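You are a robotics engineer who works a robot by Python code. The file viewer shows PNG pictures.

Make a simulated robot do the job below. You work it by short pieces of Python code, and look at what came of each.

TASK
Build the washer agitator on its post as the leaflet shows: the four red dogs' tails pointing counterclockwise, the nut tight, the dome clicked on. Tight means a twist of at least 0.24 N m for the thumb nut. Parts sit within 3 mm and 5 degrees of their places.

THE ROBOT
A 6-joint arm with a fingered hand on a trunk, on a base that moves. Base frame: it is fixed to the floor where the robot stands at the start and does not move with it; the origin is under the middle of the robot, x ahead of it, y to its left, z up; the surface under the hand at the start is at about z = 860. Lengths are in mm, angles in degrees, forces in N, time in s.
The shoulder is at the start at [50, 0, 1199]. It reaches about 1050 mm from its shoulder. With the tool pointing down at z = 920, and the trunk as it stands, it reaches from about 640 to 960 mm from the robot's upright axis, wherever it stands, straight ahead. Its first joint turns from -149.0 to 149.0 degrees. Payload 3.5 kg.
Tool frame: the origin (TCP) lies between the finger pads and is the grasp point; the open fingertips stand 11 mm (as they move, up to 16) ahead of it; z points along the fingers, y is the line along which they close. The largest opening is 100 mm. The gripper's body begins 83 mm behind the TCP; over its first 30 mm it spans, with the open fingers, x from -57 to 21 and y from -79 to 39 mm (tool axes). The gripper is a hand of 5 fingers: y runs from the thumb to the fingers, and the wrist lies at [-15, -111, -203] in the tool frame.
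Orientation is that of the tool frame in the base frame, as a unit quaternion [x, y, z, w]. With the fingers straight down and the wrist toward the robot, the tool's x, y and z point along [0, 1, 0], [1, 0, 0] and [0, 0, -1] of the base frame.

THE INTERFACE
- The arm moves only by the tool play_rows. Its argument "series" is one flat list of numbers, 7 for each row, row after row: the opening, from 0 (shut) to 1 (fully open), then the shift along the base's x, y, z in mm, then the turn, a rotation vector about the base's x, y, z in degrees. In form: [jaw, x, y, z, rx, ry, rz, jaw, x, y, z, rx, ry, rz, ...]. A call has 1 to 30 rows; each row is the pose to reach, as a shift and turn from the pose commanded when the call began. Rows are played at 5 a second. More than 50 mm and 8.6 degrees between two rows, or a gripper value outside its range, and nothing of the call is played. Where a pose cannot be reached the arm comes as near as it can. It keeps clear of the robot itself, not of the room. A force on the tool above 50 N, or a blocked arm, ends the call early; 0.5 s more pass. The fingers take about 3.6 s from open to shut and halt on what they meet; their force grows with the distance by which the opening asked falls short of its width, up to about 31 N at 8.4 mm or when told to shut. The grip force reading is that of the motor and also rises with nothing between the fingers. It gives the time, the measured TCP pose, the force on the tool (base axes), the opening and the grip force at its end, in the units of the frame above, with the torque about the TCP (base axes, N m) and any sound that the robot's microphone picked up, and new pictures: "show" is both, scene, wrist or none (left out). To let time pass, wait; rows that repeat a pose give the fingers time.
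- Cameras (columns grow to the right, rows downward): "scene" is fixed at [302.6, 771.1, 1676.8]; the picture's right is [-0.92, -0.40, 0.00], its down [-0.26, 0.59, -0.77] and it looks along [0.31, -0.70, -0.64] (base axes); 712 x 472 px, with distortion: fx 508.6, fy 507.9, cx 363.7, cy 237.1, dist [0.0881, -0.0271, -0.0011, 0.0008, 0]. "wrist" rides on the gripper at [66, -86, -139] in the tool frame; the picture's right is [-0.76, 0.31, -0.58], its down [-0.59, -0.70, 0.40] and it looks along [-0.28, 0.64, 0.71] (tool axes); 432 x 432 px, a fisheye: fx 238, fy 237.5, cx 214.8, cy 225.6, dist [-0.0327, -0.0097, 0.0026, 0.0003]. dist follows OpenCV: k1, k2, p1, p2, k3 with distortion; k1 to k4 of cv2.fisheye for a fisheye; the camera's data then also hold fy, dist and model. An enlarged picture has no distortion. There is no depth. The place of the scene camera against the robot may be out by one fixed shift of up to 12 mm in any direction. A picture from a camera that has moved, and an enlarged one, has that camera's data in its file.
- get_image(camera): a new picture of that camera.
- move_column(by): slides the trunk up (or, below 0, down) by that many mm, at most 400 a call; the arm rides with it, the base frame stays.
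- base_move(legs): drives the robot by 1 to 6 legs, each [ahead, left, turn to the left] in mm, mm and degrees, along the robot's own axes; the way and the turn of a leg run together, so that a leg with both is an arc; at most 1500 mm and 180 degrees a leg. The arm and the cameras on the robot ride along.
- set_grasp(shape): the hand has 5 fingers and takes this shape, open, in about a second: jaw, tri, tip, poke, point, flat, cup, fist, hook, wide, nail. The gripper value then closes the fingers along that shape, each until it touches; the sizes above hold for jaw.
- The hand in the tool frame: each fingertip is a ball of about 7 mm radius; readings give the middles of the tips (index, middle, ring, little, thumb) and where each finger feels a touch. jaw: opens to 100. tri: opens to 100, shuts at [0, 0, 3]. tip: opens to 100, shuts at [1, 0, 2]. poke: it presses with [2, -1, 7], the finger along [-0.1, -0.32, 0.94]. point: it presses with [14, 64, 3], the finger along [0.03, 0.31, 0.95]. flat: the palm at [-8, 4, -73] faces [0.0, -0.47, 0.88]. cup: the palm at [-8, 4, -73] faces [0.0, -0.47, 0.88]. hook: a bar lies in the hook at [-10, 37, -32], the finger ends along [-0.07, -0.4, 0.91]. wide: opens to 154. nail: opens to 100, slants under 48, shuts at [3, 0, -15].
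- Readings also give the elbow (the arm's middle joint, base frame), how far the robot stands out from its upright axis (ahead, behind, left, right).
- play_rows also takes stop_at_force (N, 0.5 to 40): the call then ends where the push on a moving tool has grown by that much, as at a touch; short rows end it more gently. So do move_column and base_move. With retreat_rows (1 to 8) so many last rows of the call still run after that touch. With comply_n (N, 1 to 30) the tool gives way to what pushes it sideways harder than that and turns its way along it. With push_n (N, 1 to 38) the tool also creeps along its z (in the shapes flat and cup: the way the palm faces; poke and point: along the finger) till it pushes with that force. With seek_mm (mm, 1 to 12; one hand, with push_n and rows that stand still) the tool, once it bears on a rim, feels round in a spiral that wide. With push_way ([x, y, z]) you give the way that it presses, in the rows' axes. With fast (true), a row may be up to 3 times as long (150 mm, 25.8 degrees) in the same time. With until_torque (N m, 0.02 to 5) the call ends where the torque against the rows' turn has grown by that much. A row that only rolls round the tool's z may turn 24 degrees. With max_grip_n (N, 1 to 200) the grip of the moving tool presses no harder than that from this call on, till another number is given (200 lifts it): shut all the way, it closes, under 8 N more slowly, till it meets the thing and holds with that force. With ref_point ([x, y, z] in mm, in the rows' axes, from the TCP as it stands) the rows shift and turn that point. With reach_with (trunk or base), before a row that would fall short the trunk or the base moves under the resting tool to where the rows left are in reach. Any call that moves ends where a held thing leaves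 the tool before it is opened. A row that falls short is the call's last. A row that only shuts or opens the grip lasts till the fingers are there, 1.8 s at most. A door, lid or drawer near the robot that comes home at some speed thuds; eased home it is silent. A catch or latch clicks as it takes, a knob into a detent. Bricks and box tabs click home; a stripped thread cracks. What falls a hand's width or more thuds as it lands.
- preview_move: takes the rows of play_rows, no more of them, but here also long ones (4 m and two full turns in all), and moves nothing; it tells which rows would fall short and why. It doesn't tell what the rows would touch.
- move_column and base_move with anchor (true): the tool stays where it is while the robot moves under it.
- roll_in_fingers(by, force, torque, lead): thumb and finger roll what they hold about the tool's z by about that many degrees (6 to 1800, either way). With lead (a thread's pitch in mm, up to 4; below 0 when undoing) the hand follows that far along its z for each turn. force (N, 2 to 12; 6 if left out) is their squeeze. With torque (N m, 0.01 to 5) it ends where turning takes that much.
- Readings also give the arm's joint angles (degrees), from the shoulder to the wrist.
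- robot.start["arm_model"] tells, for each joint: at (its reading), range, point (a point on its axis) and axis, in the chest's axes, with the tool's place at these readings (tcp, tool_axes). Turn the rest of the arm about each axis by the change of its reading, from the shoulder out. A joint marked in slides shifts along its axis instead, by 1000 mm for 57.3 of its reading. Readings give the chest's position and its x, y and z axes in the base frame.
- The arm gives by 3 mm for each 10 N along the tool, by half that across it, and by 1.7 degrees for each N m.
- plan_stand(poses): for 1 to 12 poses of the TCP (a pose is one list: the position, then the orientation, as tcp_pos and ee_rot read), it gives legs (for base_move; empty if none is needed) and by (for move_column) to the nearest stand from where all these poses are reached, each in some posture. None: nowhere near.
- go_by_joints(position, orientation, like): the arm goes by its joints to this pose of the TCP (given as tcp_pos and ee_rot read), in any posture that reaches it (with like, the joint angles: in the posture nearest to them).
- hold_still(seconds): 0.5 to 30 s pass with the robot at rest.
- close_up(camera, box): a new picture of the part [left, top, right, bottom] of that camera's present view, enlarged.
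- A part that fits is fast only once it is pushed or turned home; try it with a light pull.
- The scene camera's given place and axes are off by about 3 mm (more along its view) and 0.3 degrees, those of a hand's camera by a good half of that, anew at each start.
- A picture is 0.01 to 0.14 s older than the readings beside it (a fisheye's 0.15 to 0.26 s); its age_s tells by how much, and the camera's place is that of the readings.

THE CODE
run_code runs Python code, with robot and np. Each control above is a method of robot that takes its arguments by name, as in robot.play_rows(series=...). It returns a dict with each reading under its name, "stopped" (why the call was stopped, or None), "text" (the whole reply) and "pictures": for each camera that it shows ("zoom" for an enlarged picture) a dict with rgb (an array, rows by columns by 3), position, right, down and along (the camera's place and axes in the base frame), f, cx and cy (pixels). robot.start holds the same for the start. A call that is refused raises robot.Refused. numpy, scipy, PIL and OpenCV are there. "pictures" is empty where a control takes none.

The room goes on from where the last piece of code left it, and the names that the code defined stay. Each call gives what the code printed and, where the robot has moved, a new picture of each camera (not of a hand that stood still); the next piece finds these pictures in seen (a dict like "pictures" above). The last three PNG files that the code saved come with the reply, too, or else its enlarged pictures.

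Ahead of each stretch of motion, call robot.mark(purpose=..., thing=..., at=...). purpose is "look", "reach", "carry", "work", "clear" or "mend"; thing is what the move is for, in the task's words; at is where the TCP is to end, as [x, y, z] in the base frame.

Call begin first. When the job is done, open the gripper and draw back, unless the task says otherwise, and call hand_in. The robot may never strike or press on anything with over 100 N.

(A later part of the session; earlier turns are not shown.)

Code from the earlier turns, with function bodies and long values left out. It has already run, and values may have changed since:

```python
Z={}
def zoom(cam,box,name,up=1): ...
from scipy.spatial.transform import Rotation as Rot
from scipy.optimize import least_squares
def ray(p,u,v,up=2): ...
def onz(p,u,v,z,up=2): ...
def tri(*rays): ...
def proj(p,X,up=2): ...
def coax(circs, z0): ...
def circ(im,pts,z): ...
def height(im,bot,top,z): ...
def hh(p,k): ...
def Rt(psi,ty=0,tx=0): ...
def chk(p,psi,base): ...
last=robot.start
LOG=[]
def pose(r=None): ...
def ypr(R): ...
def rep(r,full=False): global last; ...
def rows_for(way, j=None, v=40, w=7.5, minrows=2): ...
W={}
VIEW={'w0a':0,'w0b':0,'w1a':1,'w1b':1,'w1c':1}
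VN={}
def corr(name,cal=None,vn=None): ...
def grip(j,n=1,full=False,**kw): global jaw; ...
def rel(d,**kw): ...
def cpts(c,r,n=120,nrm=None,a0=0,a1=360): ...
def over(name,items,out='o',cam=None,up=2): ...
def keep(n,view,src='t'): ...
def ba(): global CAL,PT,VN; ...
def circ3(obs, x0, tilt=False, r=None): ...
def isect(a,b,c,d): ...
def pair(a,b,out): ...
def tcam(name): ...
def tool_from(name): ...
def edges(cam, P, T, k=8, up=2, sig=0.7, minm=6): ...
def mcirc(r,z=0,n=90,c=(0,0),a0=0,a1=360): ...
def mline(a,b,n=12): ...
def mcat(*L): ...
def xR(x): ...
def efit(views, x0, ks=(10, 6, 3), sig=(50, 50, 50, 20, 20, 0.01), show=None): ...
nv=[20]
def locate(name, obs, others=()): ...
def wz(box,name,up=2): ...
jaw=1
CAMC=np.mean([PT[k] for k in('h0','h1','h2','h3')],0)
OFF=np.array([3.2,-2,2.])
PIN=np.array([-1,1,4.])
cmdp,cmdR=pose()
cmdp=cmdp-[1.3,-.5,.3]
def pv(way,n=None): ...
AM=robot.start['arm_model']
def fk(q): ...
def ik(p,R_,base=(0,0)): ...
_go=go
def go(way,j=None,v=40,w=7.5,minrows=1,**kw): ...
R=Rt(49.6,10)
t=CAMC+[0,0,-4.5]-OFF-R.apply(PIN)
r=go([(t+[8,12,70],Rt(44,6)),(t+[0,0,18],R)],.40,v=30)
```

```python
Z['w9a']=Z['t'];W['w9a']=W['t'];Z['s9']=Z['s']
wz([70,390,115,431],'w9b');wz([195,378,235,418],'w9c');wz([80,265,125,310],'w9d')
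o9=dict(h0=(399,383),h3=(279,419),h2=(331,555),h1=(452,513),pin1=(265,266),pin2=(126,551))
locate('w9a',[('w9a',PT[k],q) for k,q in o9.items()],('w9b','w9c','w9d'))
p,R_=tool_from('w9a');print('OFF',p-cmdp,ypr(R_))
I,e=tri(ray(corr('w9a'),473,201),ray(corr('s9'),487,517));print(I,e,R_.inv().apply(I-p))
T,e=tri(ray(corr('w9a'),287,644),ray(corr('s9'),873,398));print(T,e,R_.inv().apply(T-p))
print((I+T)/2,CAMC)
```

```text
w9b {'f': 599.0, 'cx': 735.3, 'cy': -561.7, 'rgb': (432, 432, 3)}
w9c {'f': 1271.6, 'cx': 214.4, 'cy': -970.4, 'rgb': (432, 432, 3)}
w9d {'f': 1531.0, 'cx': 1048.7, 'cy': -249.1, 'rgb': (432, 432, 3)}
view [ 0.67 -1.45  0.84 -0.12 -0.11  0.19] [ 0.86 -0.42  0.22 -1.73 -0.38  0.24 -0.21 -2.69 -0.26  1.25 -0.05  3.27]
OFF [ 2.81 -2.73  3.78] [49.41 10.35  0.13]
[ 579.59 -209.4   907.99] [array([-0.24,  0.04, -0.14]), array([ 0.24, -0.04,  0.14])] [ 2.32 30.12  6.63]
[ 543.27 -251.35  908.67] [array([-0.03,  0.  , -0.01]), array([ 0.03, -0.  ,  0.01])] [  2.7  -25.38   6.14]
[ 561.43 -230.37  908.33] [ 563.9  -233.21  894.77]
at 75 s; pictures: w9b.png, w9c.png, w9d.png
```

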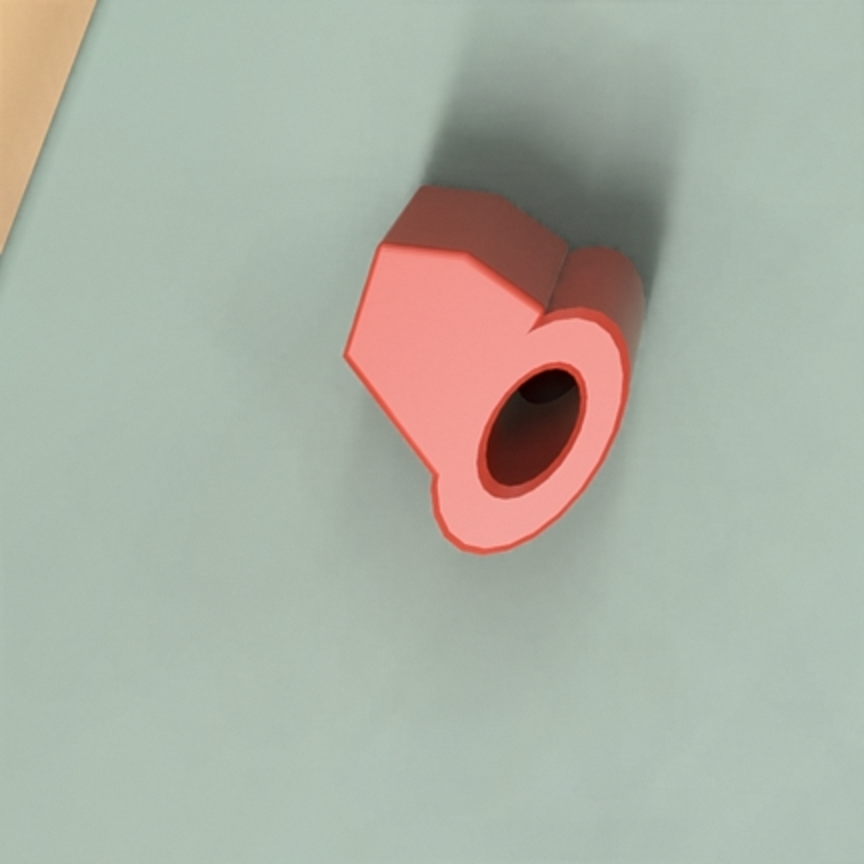

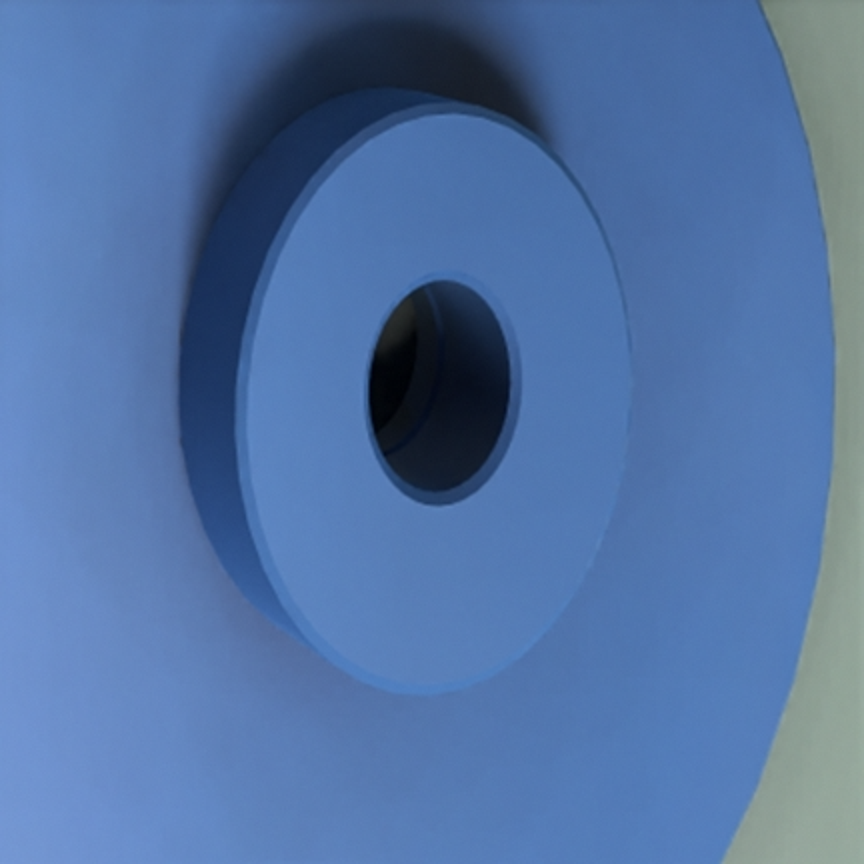

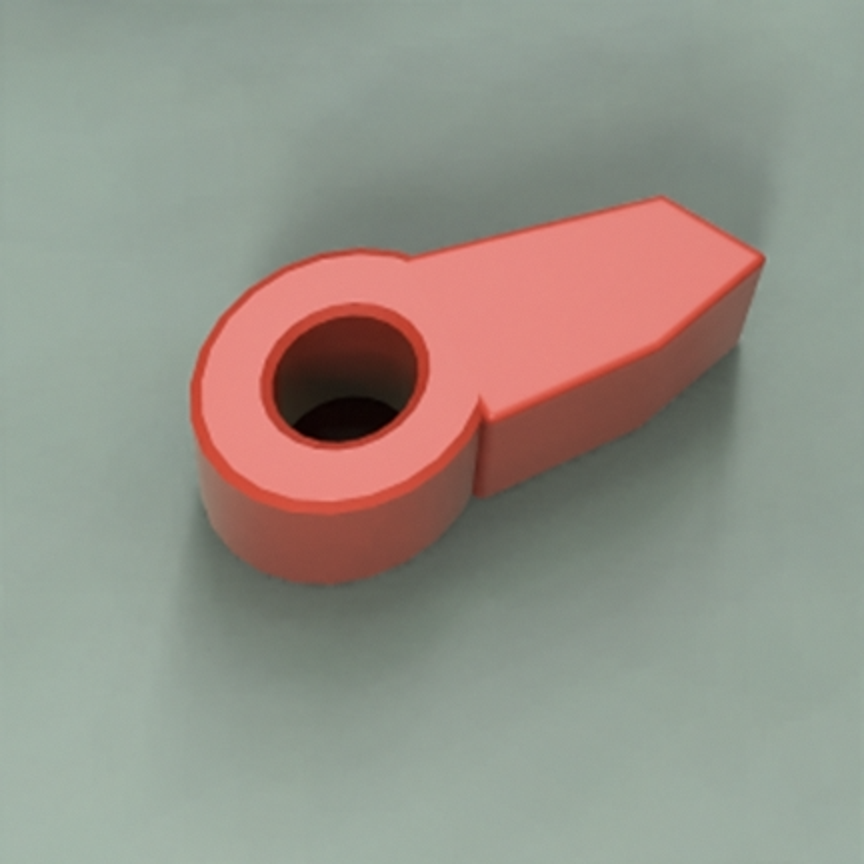

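```python
PIN=np.array([2.5,2.4,6.4])
r=go([(cmdp+[2.4,-2.8,-8],R),(cmdp+[2.4,-2.8,-18],R)],v=5,stop_at_force=3)
wz([165,215,255,325],'t0')
r=grip(.12,2,max_grip_n=12)
wz([165,215,255,325],'t');zoom('scene',[395,185,465,232],'s',2)
```

```text
t 76.5 p [ 563.4 -234.4  893.5] ypr [49.43 10.36 -0.21] F [-0.5  0.4 -0.6] T [0.01 0.   0.  ] w 37.5 g 0.0 stop None {"joints allow a turn about the tool's z of": [200.0, -50.0]}
t0 {'f': 862.1, 'cx': 235.2, 'cy': 38.7, 'rgb': (432, 432, 3)}
t 78.0 p [ 563.4 -234.4  893.7] ypr [49.44 10.32 -0.1 ] F [-0.9  0.2 -0.4] T [0.04 0.   0.  ] w 26.7 g 11.8 stop None {'mean force': [-0.05, -0.2, 0.1], 'touch': [[0.1, 13.1, 3.1], None, None, None, [1.3, -26.5, 12.3]], "joints allow a turn about the tool's z of": [200.0, -50.0]}
tips [[0.0, 17.5, 4.0], [-8.6, -15.7, -42.7], [-22.2, -18.7, -48.7], [-32.2, -17.7, -57.5], [-0.2, -23.5, 3.7]]
t {'f': 862.1, 'cx': 235.2, 'cy': 38.7, 'rgb': (432, 432, 3)}
s {'f': 5138.0, 'cx': -311.5, 'cy': 526.0, 'rgb': (475, 712, 3)}
at 78 s; pictures: scene, wrist, t0.png, t.png, s.png
```

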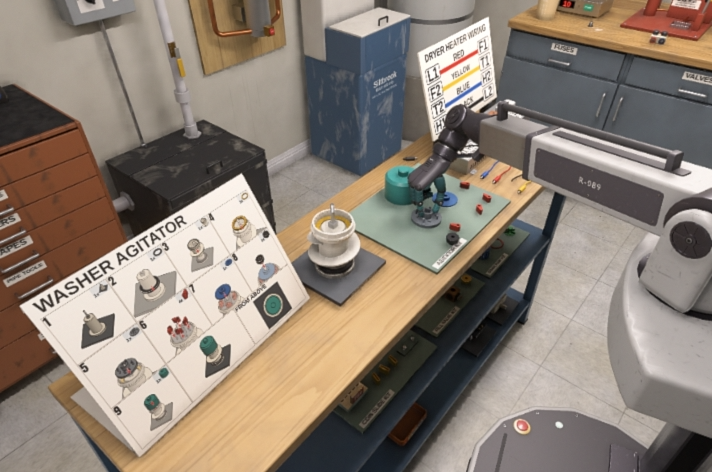

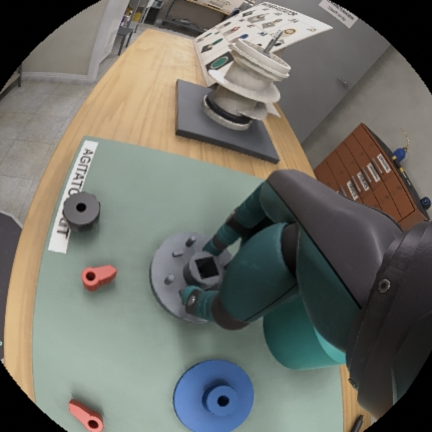

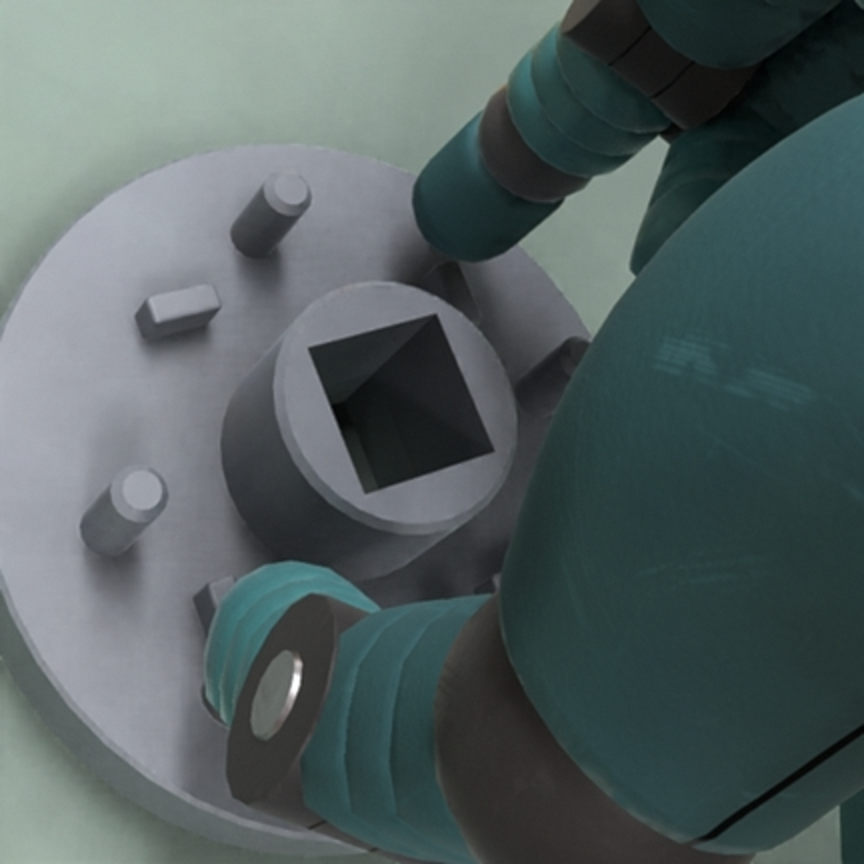

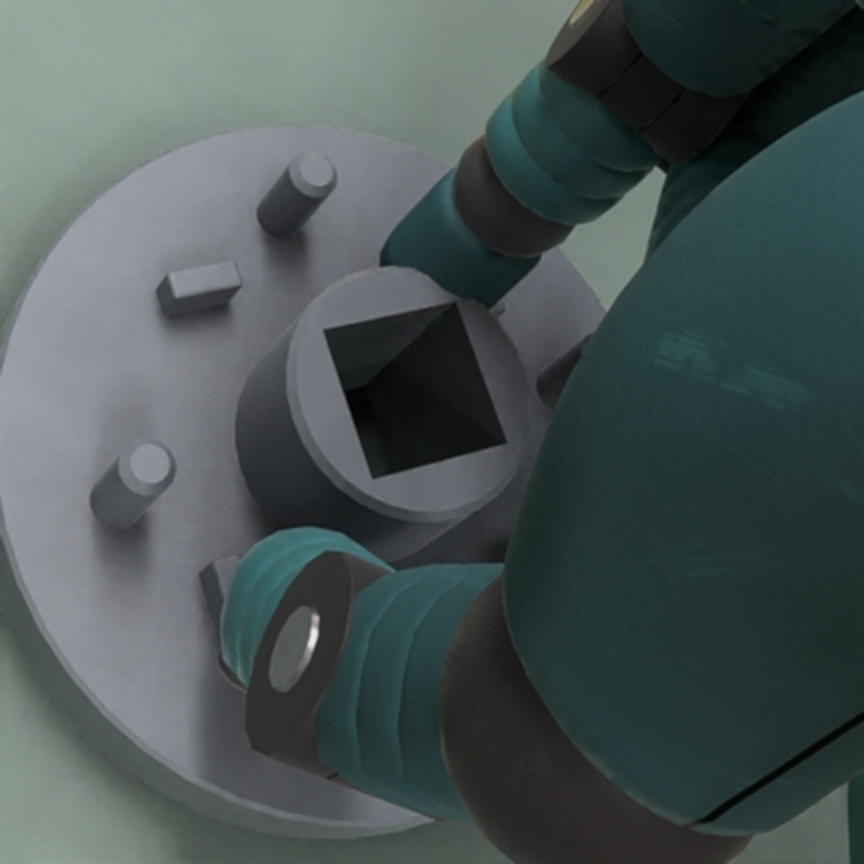

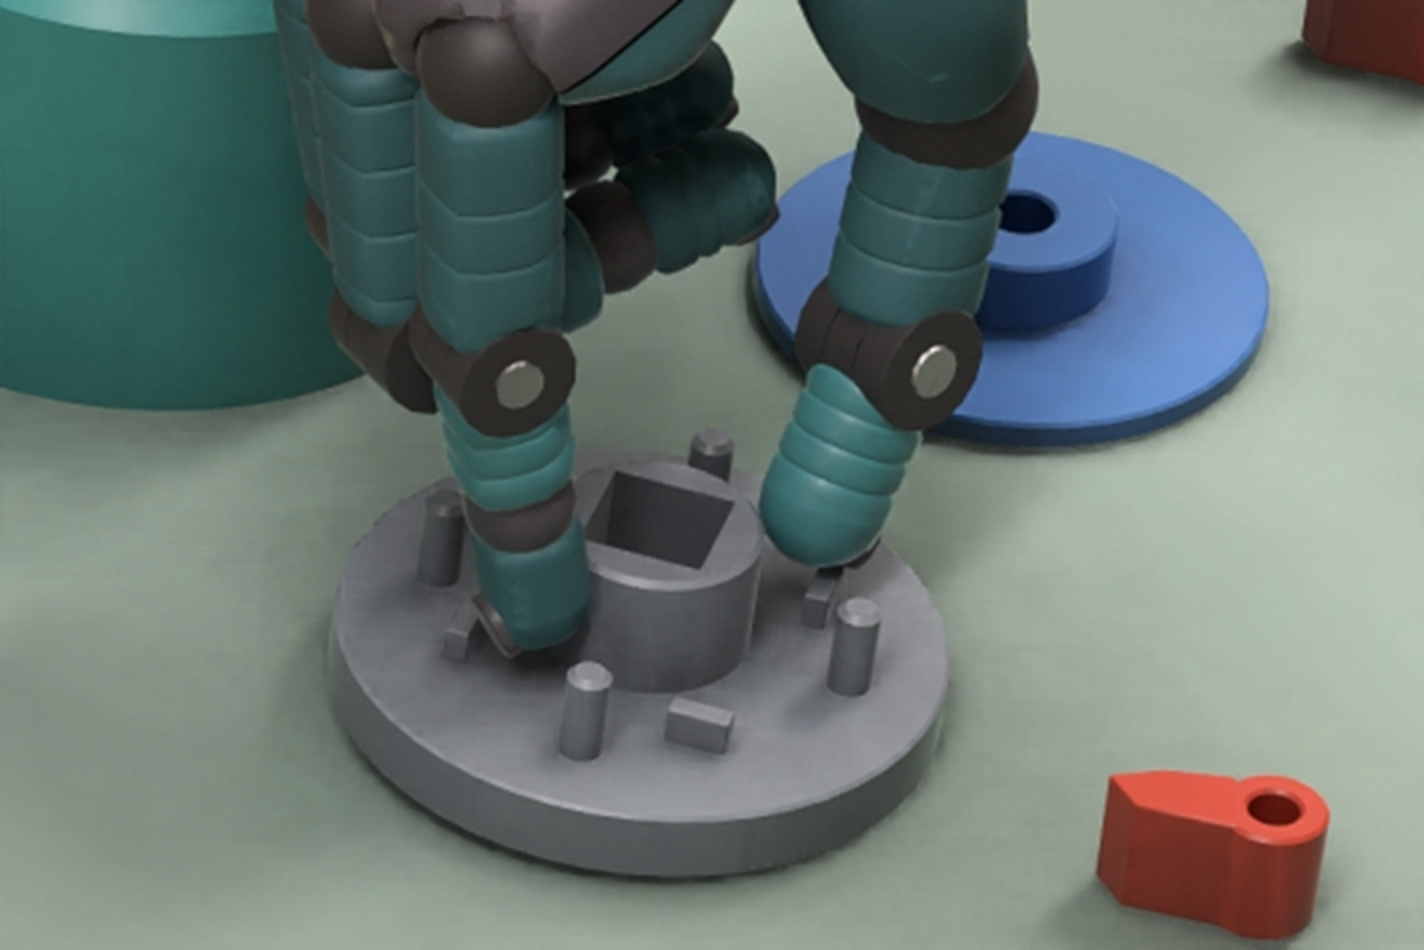

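```python
robot.mark(purpose='mend',thing='grey cam',at=(cmdp+[.5,.3,1.5]).tolist())
r=grip(.34,1)
R=Rt(57,10)
r=go((cmdp+[.6,.3,1.5],R),w=4,minrows=3)
r=grip(.10,2,max_grip_n=12)
wz([165,215,255,325],'t');zoom('scene',[395,185,465,232],'s',2)
```

```text
t 79.1 p [ 563.4 -234.3  893.6] ypr [49.44 10.32 -0.1 ] F [ 0.4  0.5 -0.3] T [-0.01  0.    0.  ] w 36.5 g 0.0 stop None {'mean force': [0.06, -0.07, -0.23], "joints allow a turn about the tool's z of": [200.0, -50.0]}
tips [[0.2, 21.9, 2.3], [-8.7, -15.2, -40.3], [-22.8, -17.6, -46.8], [-32.6, -17.8, -55.8], [0.3, -26.4, 2.3]]
t 80.3 p [ 564.2 -234.1  897.2] ypr [56.98 10.2  -0.09] F [ 0.  -0.4 -0.1] T [-0.02 -0.02  0.  ] w 36.4 g 0.0 stop None {"joints allow a turn about the tool's z of": [200.0, -40.0]}
t 81.8 p [ 564.  -234.2  897.1] ypr [56.97 10.12 -0.23] F [-0.1 -0.2  0.2] T [0.02 0.03 0.  ] w 26.7 g 11.9 stop None {'mean force': [0.22, -0.17, 0.24], 'touch': [[1.4, 15.3, 3.9], None, None, None, [-0.4, -12.0, 2.0]], "joints allow a turn about the tool's z of": [200.0, -40.0]}
tips [[1.5, 19.3, 4.3], [-7.2, -14.6, -41.9], [-23.0, -19.6, -48.8], [-30.5, -17.3, -58.9], [-0.1, -16.4, 2.8]]
t {'f': 862.1, 'cx': 235.2, 'cy': 38.7, 'rgb': (432, 432, 3)}
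s {'f': 5138.0, 'cx': -311.5, 'cy': 526.0, 'rgb': (475, 712, 3)}
at 82 s; pictures: scene, wrist, t.png, s.png
```

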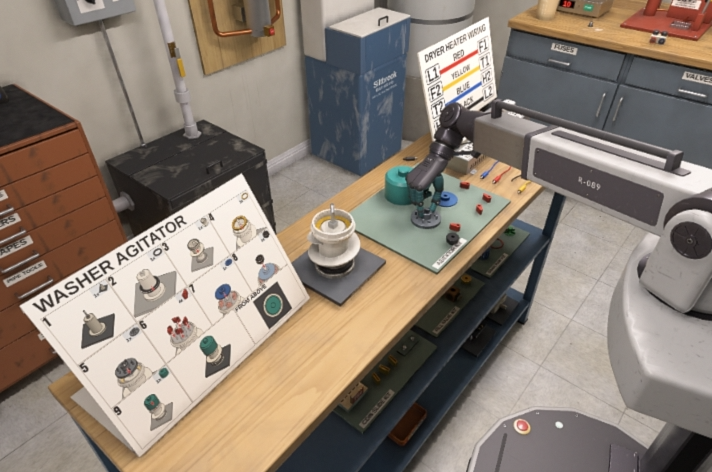

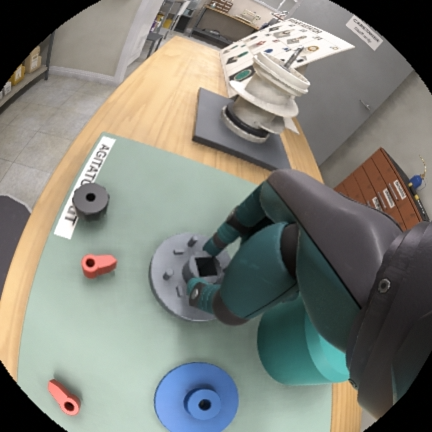

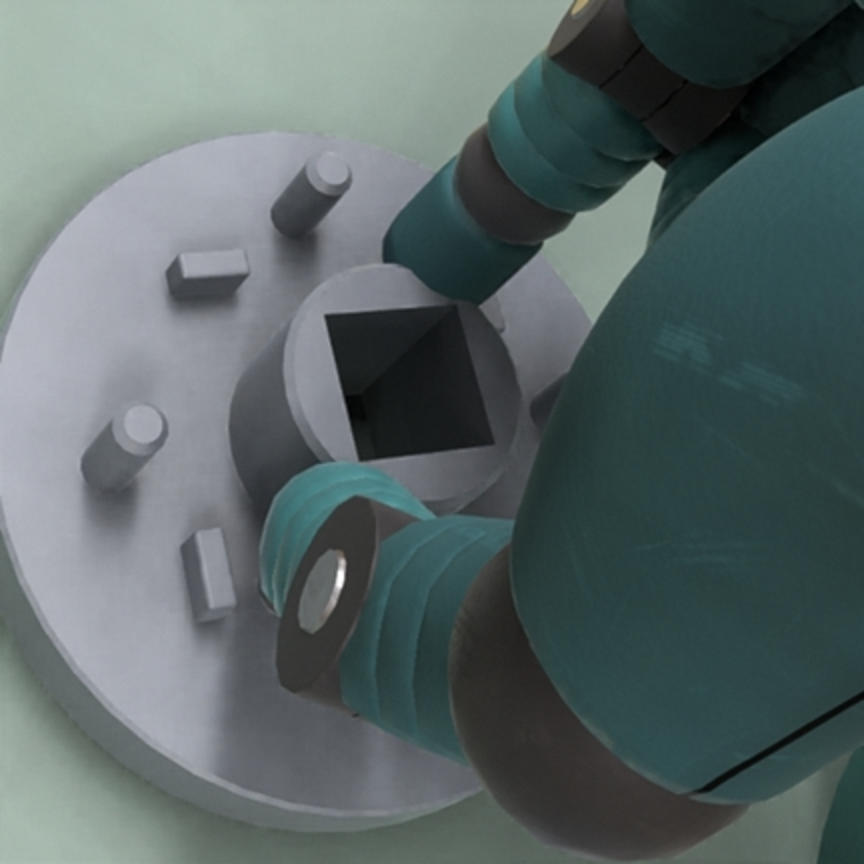

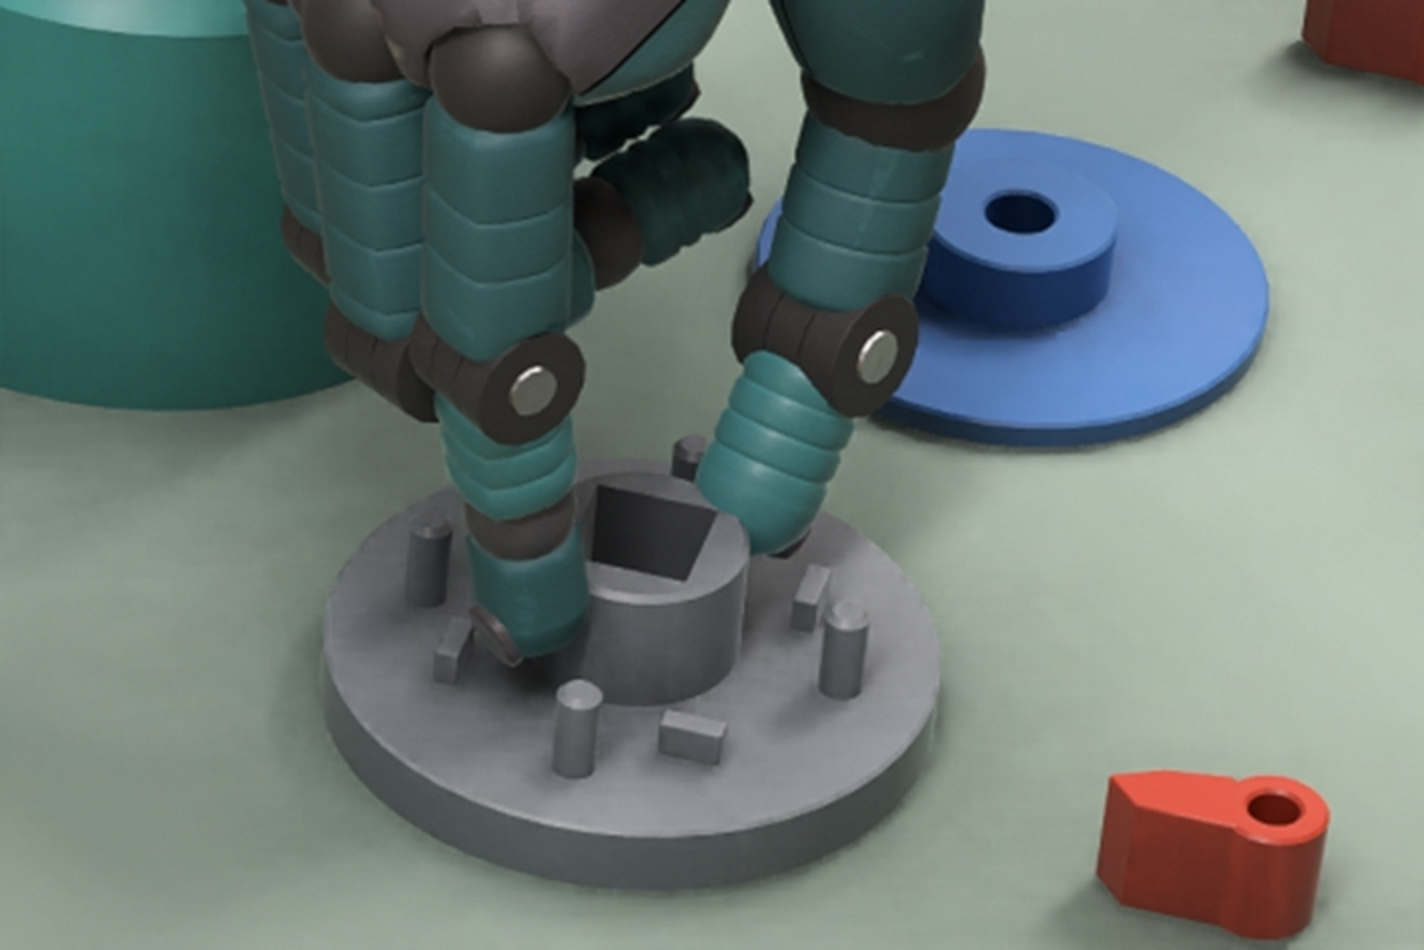

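```python
CM=dict(h0=(7.78,7.78,0),h1=(7.78,-7.78,0),h2=(-7.78,-7.78,0),h3=(-7.78,7.78,0),pin0=(26.9,0,-5.3),pin1=(0,26.9,-5.3),pin2=(-26.9,0,-5.3),pin3=(0,-26.9,-5.3))
def pnp(obs,x0,sig=(50,50,50,20,20,50)):
    cams={o[0]:corr(o[0]) for o in obs}
    def res(x): return np.r_[np.concatenate([proj(cams[n],xR(x).apply(X)+x[:3])[0]-q for n,X,q in obs]),(x-x0)/np.array(sig)]
    s=least_squares(res,np.array(x0,float));print('pnp',s.x,'rms',np.sqrt(np.mean(s.fun[:-6]**2)).round(2));return s.x
x=pnp([('s',CM[k],q) for k,q in dict(h1=(598,485),h2=(717,511),h3=(688,581),pin0=(430,522),pin1=(580,690),pin2=(847,611),pin3=(691,443)).items()],[565,-231,894.8,0,0,4],sig=(50,50,.01,.01,.01,50))
rel_p=cmdR.inv().apply(x[:3]-cmdp-OFF);dpsi=-13-x[5]
POST=np.array([698.9,20.3]);R=Rt(57+dpsi,10)
t=np.r_[POST,1047+26+7]-OFF-R.apply(rel_p);print(t,dpsi)
robot.mark(purpose='carry',thing='grey cam',at=[t[0],t[1],1013])
r=go([(cmdp+[2,3,30],Rt(55,10)),([600,-160,1010],Rt(38,10)),([660,-45,1088],R),(t+[0,0,8],R),(t,R)],v=26)
wz([130,215,255,340],'t');zoom('scene',[295,175,365,222],'s',2)
```

```text
pnp [ 565.64 -230.88  894.8    -0.      0.      3.85] rms 1.18
[ 694.5    17.02 1079.08] -16.851860864661667
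Traceback (most recent call last):
  File "code56", line 12, in <module>
    r=go([(cmdp+[2,3,30],Rt(55,10)),([600,-160,1010],Rt(38,10)),([660,-45,1088],R),(t+[0,0,8],R),(t,R)],v=26)
  File "code52", line 7, in go
    if 'every row is in reach' not in tx: raise RuntimeError(tx)
                                          ^^^^^^^^^^^^^^^^^^^^^^
RuntimeError: would fall short: row 4, 5, 6, 7, 8, 9, 10, 11, 12, 13, 14, 15, 16, 17 (row 4: the arm would meet the robot's body; short by 27.0 mm and 4.0 degrees; another posture of the arm reaches the last pose; with reach_with the robot looks for a place from which the rows are in reach)
fingertips at the last pose, as now bent (base frame): [[709.0, 30.0, 1077.0], [694.0, -4.0, 1120.0], [701.0, -19.0, 1125.0], [708.0, -26.0, 1134.0], [682.0, 6.0, 1079.0]]
at 82 s; pictures: scene, wrist
```

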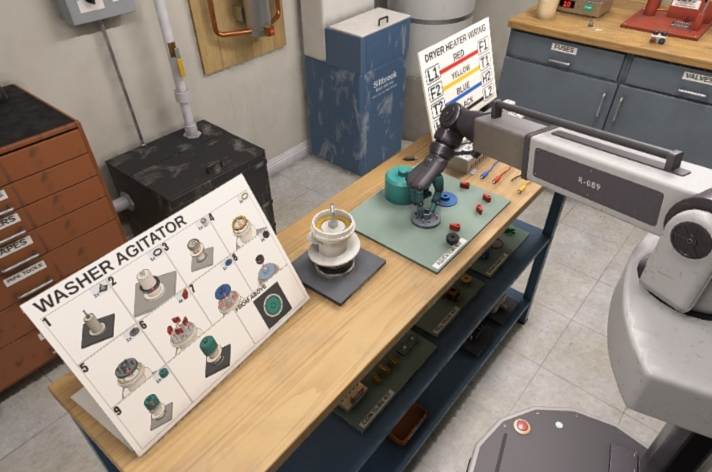

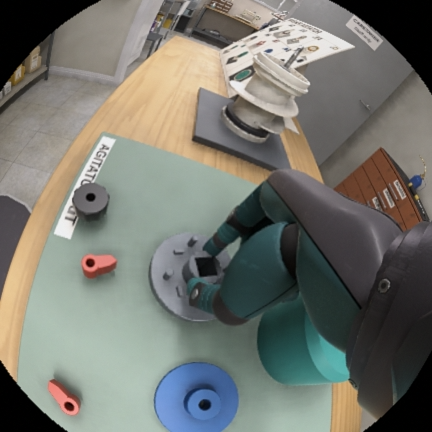

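```python
r=go([(cmdp+[1,4,18],Rt(52,10)),([580,-170,945],Rt(38,10)),([610,-85,1035],Rt(34,10)),([660,-25,1088],Rt(37,10)),(t+[0,0,8],R),(t,R)],v=26,w=5)
wz([130,215,255,340],'t');zoom('scene',[295,175,365,222],'s',2)
```

```text
t 86.2 p [ 695.6   17.1 1080.8] ypr [39.73  9.85 -0.19] F [-0.1  0.1 -0.8] T [0.   0.03 0.  ] w 26.7 g 12.1 stop None {'touch': [[0.5, 15.4, 4.0], None, None, None, [0.4, -12.6, 2.2]], "joints allow a turn about the tool's z of": [140.0, -20.0]}
t {'f': 713.4, 'cx': 296.3, 'cy': 33.2, 'rgb': (432, 432, 3)}
s {'f': 5138.0, 'cx': 696.0, 'cy': 627.2, 'rgb': (475, 712, 3)}
at 86 s; pictures: scene, wrist, t.png, s.png
```

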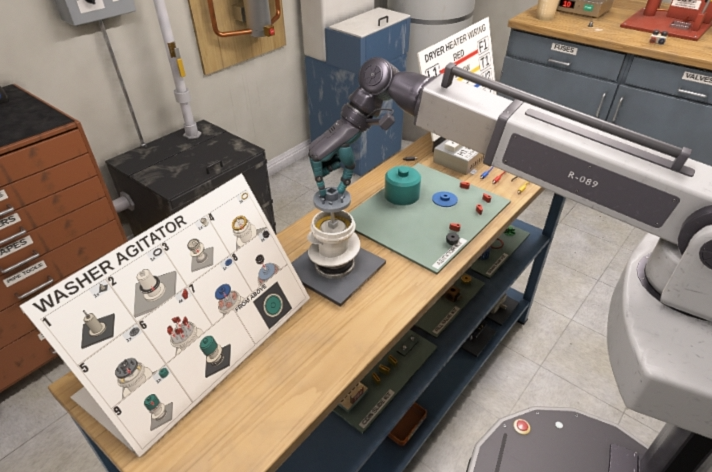

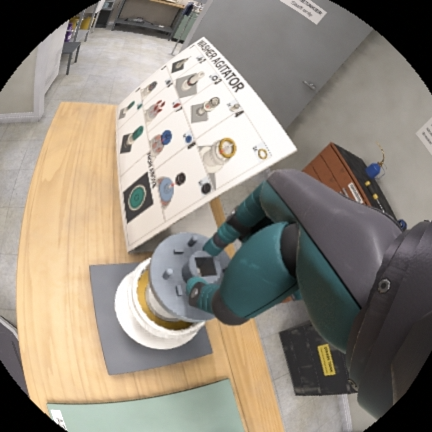

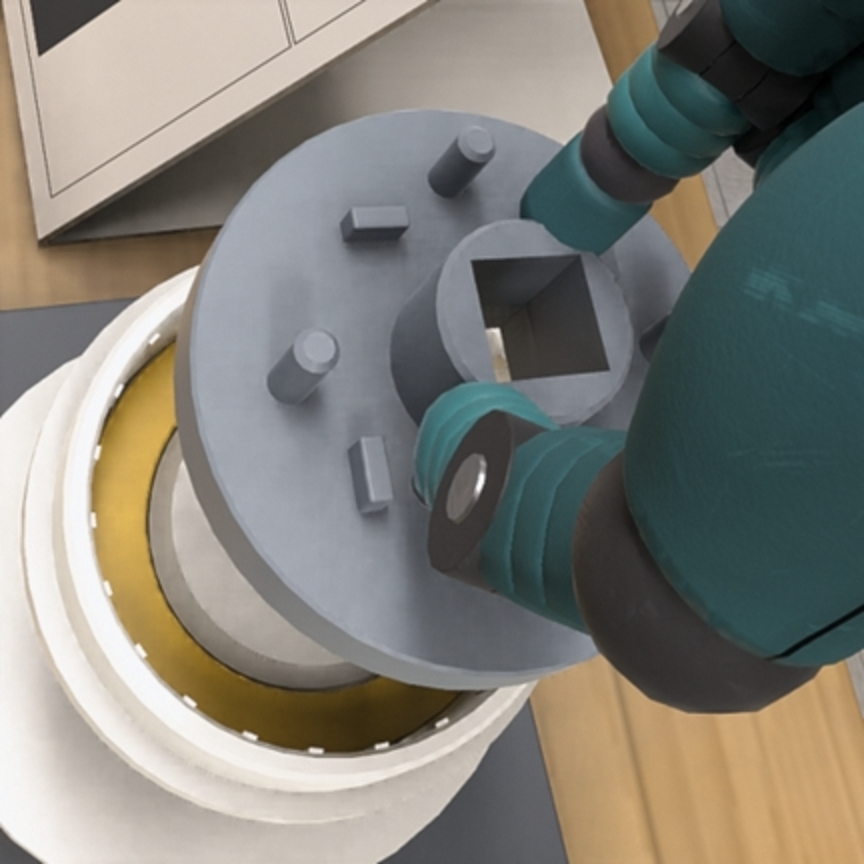

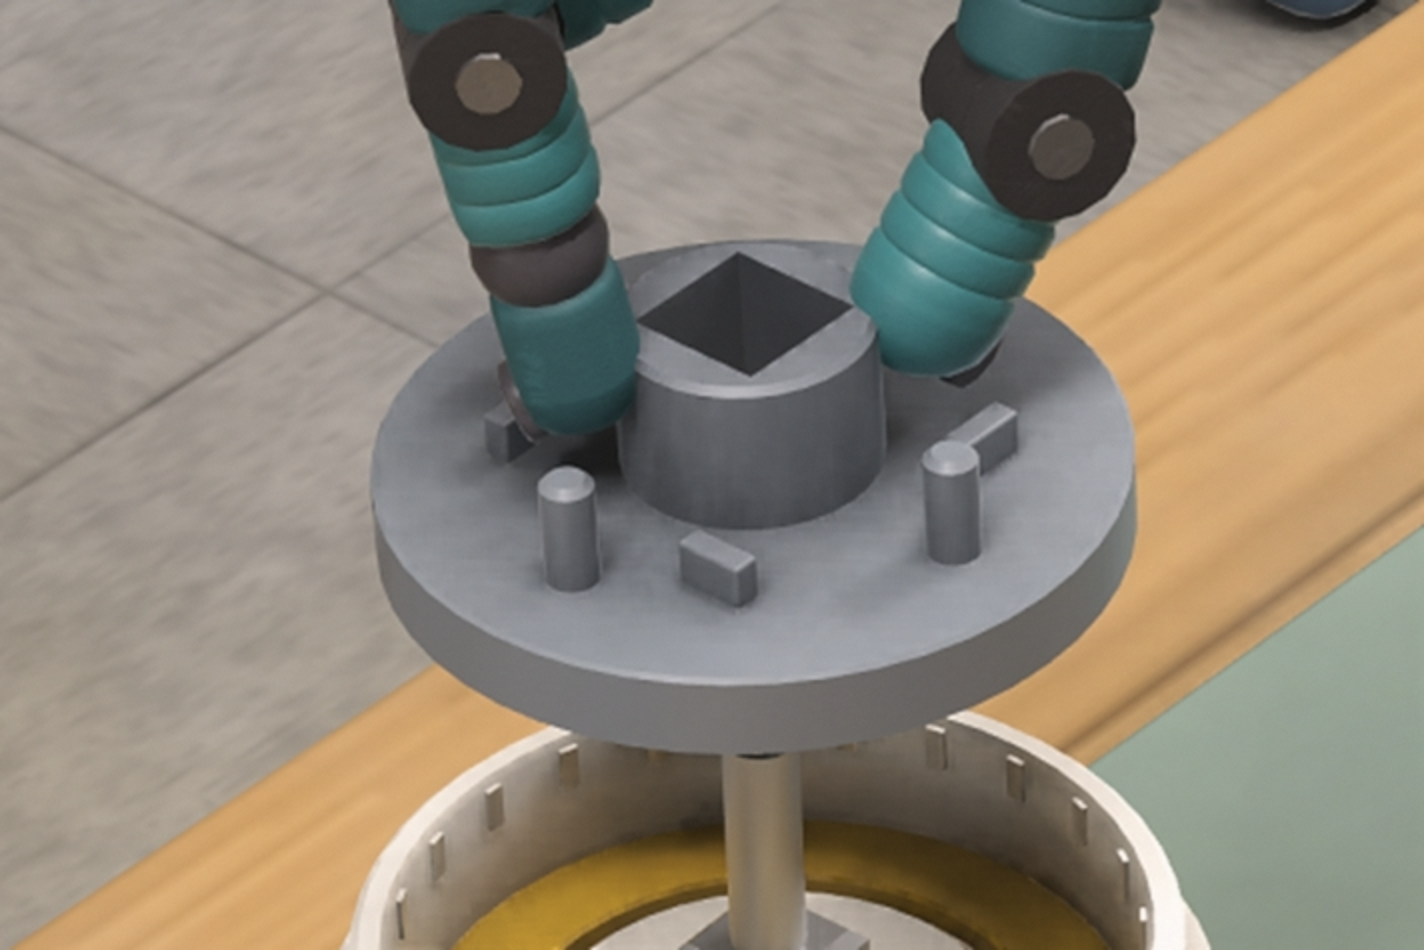

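```python
RIM=np.array([698.66,20.85,1002.]);RMI=mcirc(40.5,n=180)
def locate_e(name,model,x,others=(),ks=(14,8,4,3)):
    nv[0]+=1;v=nv[0]
    for n in (name,*others): VIEW.pop(n,None)
    f=efit([(name,model)],x,ks,sig=(1.5,1.5,1.5,.01,.01,.01))
    for n in (name,*others): VIEW[n]=v
    VN[v]=np.r_[np.array(x[:3])-f[:3],0,0,0];print('view shift',VN[v][:3])
locate_e('t',mcirc(40.5,n=90,a0=135,a1=285),[*RIM,0,0,0])
x=pnp([('s',CM[k],q) for k,q in dict(h0=(637,320),h1=(739,252),h2=(852,306),h3=(750,376),pin1=(566,478),pin2=(950,452)).items()]+[('t',CM[k],q) for k,q in dict(h3=(471,260),h0=(580,253),h1=(610,371),pin1=(477,142),pin2=(319,347)).items()],[699,20,1080,0,0,-13])
print('bottom',xR(x).apply([0,0,-25.7])+x[:3],cmdp)
over('t',[cpts(RIM,40.5),xR(x).apply(list(CM.values()))+x[:3],xR(x).apply(cpts([0,0,-17],38.6))+x[:3]],'o')
```

```text
fit [ 697.96   20.6  1000.93    0.     -0.      0.  ] n 78 inl 45
view shift [0.7  0.25 1.07]
pnp [ 698.27   20.46 1080.12    0.15    1.05  -15.07] rms 1.02
bottom [ 697.8    20.53 1054.43] [ 694.5    17.02 1079.08]
at 86 s; pictures: o.png
```

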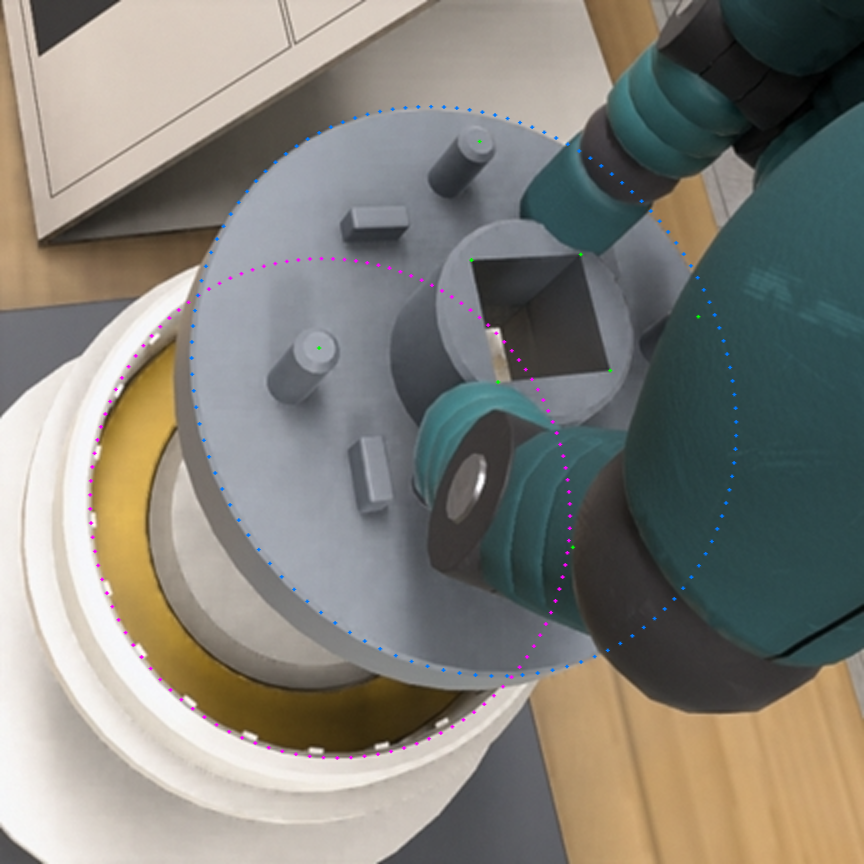

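```python
R=Rot.from_rotvec([-.15,-1.0,2.0],degrees=True)*cmdR
r=go([(cmdp+[.6,0,-5],R),(cmdp+[.6,0,-50],R)],v=5,stop_at_force=3)
wz([130,215,255,340],'t');zoom('scene',[298,198,368,245],'s',2)
```

```text
t 89.3 p [ 695.6   16.7 1030.6] ypr [42.26  9.36 -0.74] F [-0.8 -0.4 -0.4] T [-0.01 -0.01  0.02] w 25.8 g 12.0 stop None {'touch': [[1.2, 14.6, 4.2], None, None, None, [1.3, -12.3, 3.3]], "joints allow a turn about the tool's z of": [150.0, -20.0]}
t {'f': 713.4, 'cx': 296.3, 'cy': 33.2, 'rgb': (432, 432, 3)}
s {'f': 5129.4, 'cx': 665.0, 'cy': 394.4, 'rgb': (475, 712, 3)}
at 89 s; pictures: scene, wrist, t.png, s.png
```

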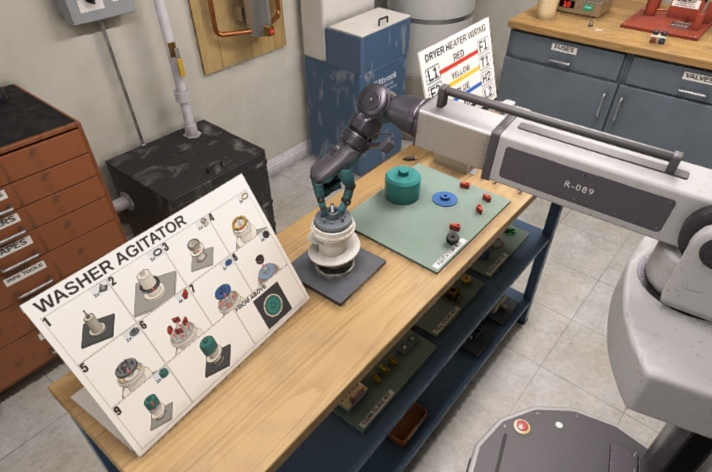

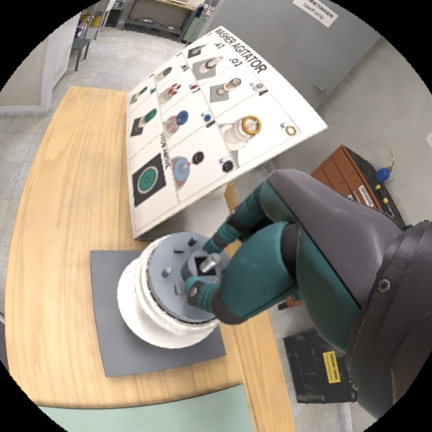

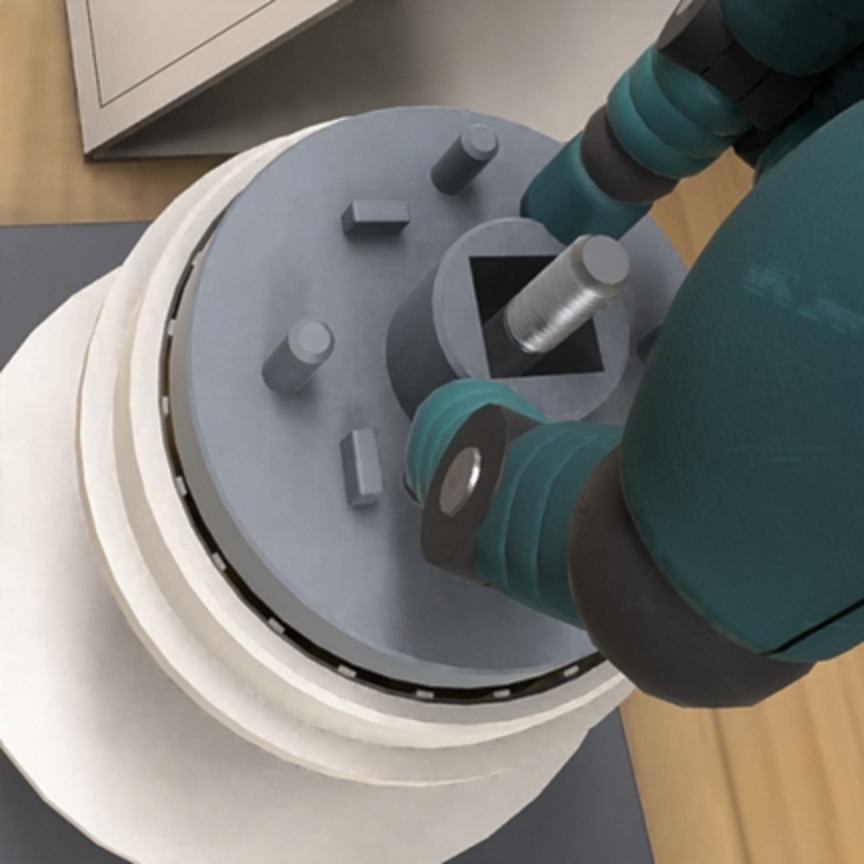

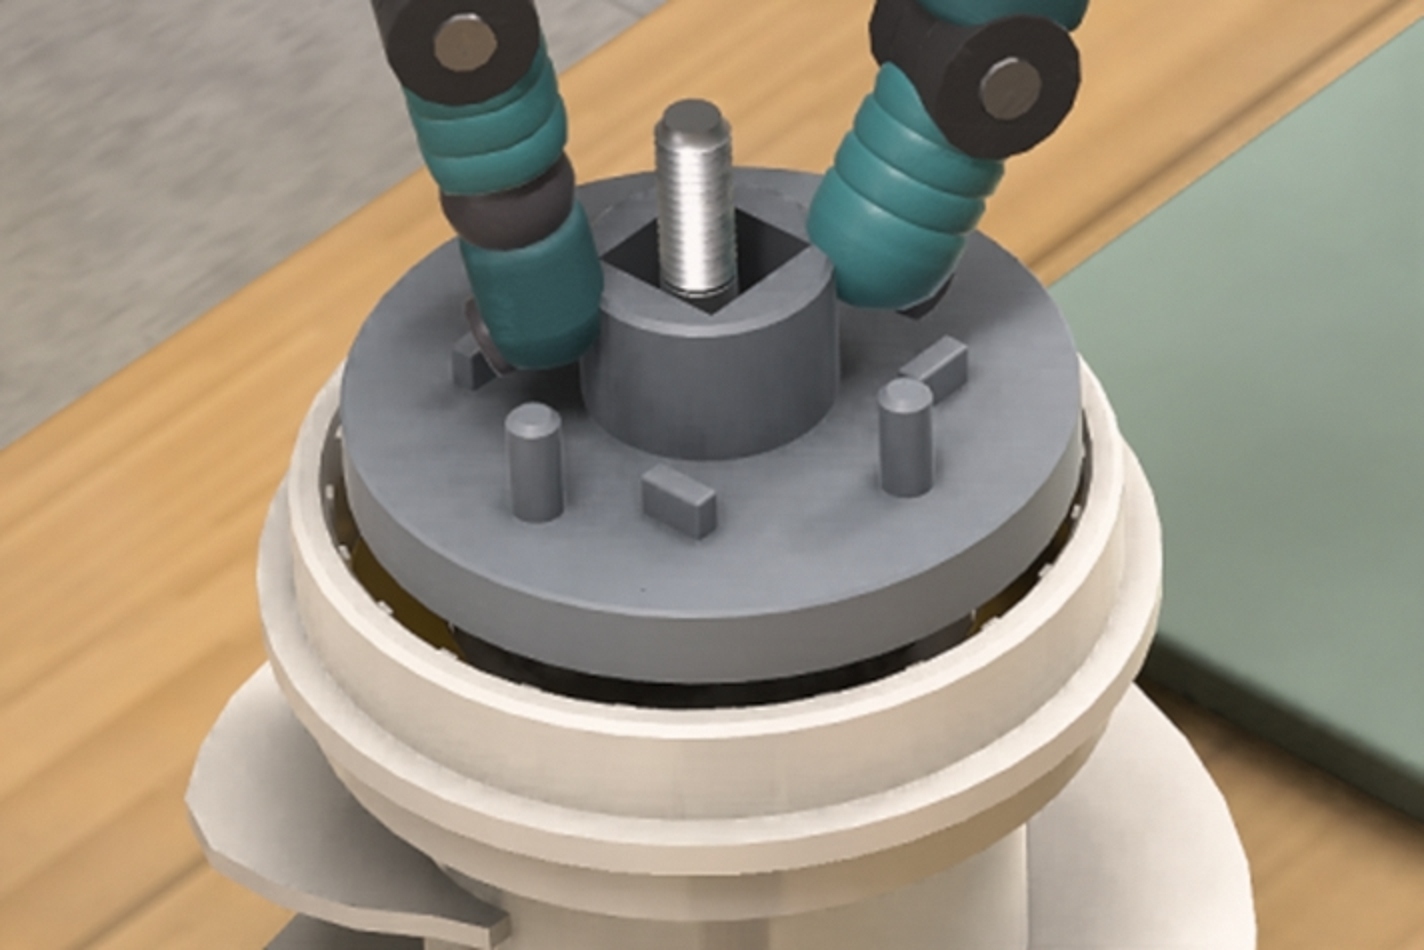

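```python
locate_e('t',mcirc(40.5,n=90,a0=135,a1=275),[*RIM,0,0,0])
print(proj(corr('t'),PT['stud']),tri(ray(corr('t'),606,260),ray(corr('s'),692,116)))
x=pnp([('s',CM[k],q) for k,q in dict(h0=(600,258),h2=(810,244),h3=(711,315),pin1=(533,414),pin2=(905,389)).items()]+[('t',CM[k],q) for k,q in dict(h3=(469,257),h2=(491,377),h1=(604,371),pin1=(481,140),pin2=(314,337)).items()],[699,20,1030,0,0,-13])
print('bottom',xR(x).apply([0,0,-25.7])+x[:3],cmdp,last['fingertips'])
```

```text
fit [ 697.57   21.48 1001.92   -0.      0.     -0.  ] n 69 inl 48
view shift [ 1.09 -0.63  0.08]
[[616.08 250.49]] (array([ 698.1 ,   20.34, 1046.46]), [array([ 0.59, -0.03,  0.41]), array([-0.59,  0.03, -0.41])])
pnp [ 697.2    20.7  1029.69    1.17    1.07  -14.94] rms 4.89
bottom [ 696.72   21.22 1004.  ] [ 695.1    17.02 1029.08] [[1.5, 19.3, 4.3], [-8.0, -15.2, -48.7], [-23.1, -19.8, -55.0], [-32.1, -16.6, -62.3], [2.6, -17.4, 3.1]]
at 89 s; pictures: none, as the robot has not moved
```

```python
def locate2(name,obs=(),circles=(),others=()):
    nv[0]+=1;v=nv[0]
    for n in (name,*others): VIEW[n]=v
    def res(e):
        out=list(e/np.r_[[1.]*3,[.15]*3])
        for n,X,q in obs: out+=list(proj(corr(n,None,{v:e}),X)[0]-q)
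        for n,c,rr,pts in circles:
            cam=corr(n,None,{v:e});out+=[(np.linalg.norm(onz(cam,*q,c[2])-c)-rr)/.2 for q in pts]
        return out
    s=least_squares(res,np.zeros(6));VN[v]=s.x;print('view',s.x,s.fun[6:])
locate2('t',[('t',PT['stud'],(606,260))],[('t',RIM,40.5,[(162,400),(170,300),(210,562),(265,628),(340,677),(480,703),(575,681)])])
x=pnp([('s',CM[k],q) for k,q in dict(h0=(600,258),h2=(810,244),h3=(711,315),pin1=(533,414),pin2=(905,389)).items()]+[('t',CM[k],q) for k,q in dict(h3=(469,257),h2=(491,377),h1=(604,371),pin1=(481,140),pin2=(314,337)).items()],[699,20,1030,0,0,-13])
print('bottom',xR(x).apply([0,0,-25.7])+x[:3])
```

```text
view [ 1.76 -0.03  0.98 -0.09 -0.16 -0.02] [-0.35 -0.55 -1.82  1.55  0.7   1.08  0.04 -1.69  0.15]
pnp [ 697.59   21.07 1030.4     0.48    0.77  -14.73] rms 0.87
bottom [ 697.25   21.28 1004.7 ]
at 89 s; pictures: none, as the robot has not moved
```

```python
R=Rot.from_rotvec([-.4,-.7,2.1],degrees=True)*cmdR
r=go((cmdp+[1.25,-.7,-1.5],R),minrows=2)
r=rel([0,0,-19],v=2,stop_at_force=5);print(cmdp)
wz([130,215,255,340],'t');zoom('scene',[298,198,368,245],'s',2)
```

```text
t 89.9 p [ 697.8   16.  1029.9] ypr [44.    8.48 -0.88] F [-0.3  0.2 -0.6] T [ 0.   -0.03  0.01] w 25.2 g 12.2 stop None {'touch': [[1.6, 15.2, 3.9], None, None, None, [0.2, -11.8, 3.5]], "joints allow a turn about the tool's z of": [150.0, -20.0]}
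t 91.5 p [ 697.4   16.4 1026.4] ypr [44.01  8.58 -0.84] F [-0.8  0.5  1.3] T [-0.01  0.    0.01] w 25.2 g 12.4 stop stopped in row 5: the force on the tool changed by as much as was asked; the commanded pose now lies on the row's line, as far along as the tool got {'touch': [[0.8, 15.1, 3.4], None, None, None, [0.9, -12.5, 3.7]], "joints allow a turn about the tool's z of": [150.0, -20.0], 'stopped in row 5': "the force on the tool changed by as much as was asked; the commanded pose now lies on the row's line, as far along as the tool got"}
[ 696.35   16.32 1026.4 ]
t {'f': 713.4, 'cx': 296.3, 'cy': 33.2, 'rgb': (432, 432, 3)}
s {'f': 5129.4, 'cx': 665.0, 'cy': 394.4, 'rgb': (475, 712, 3)}
at 91 s; pictures: scene, wrist, t.png, s.png
```

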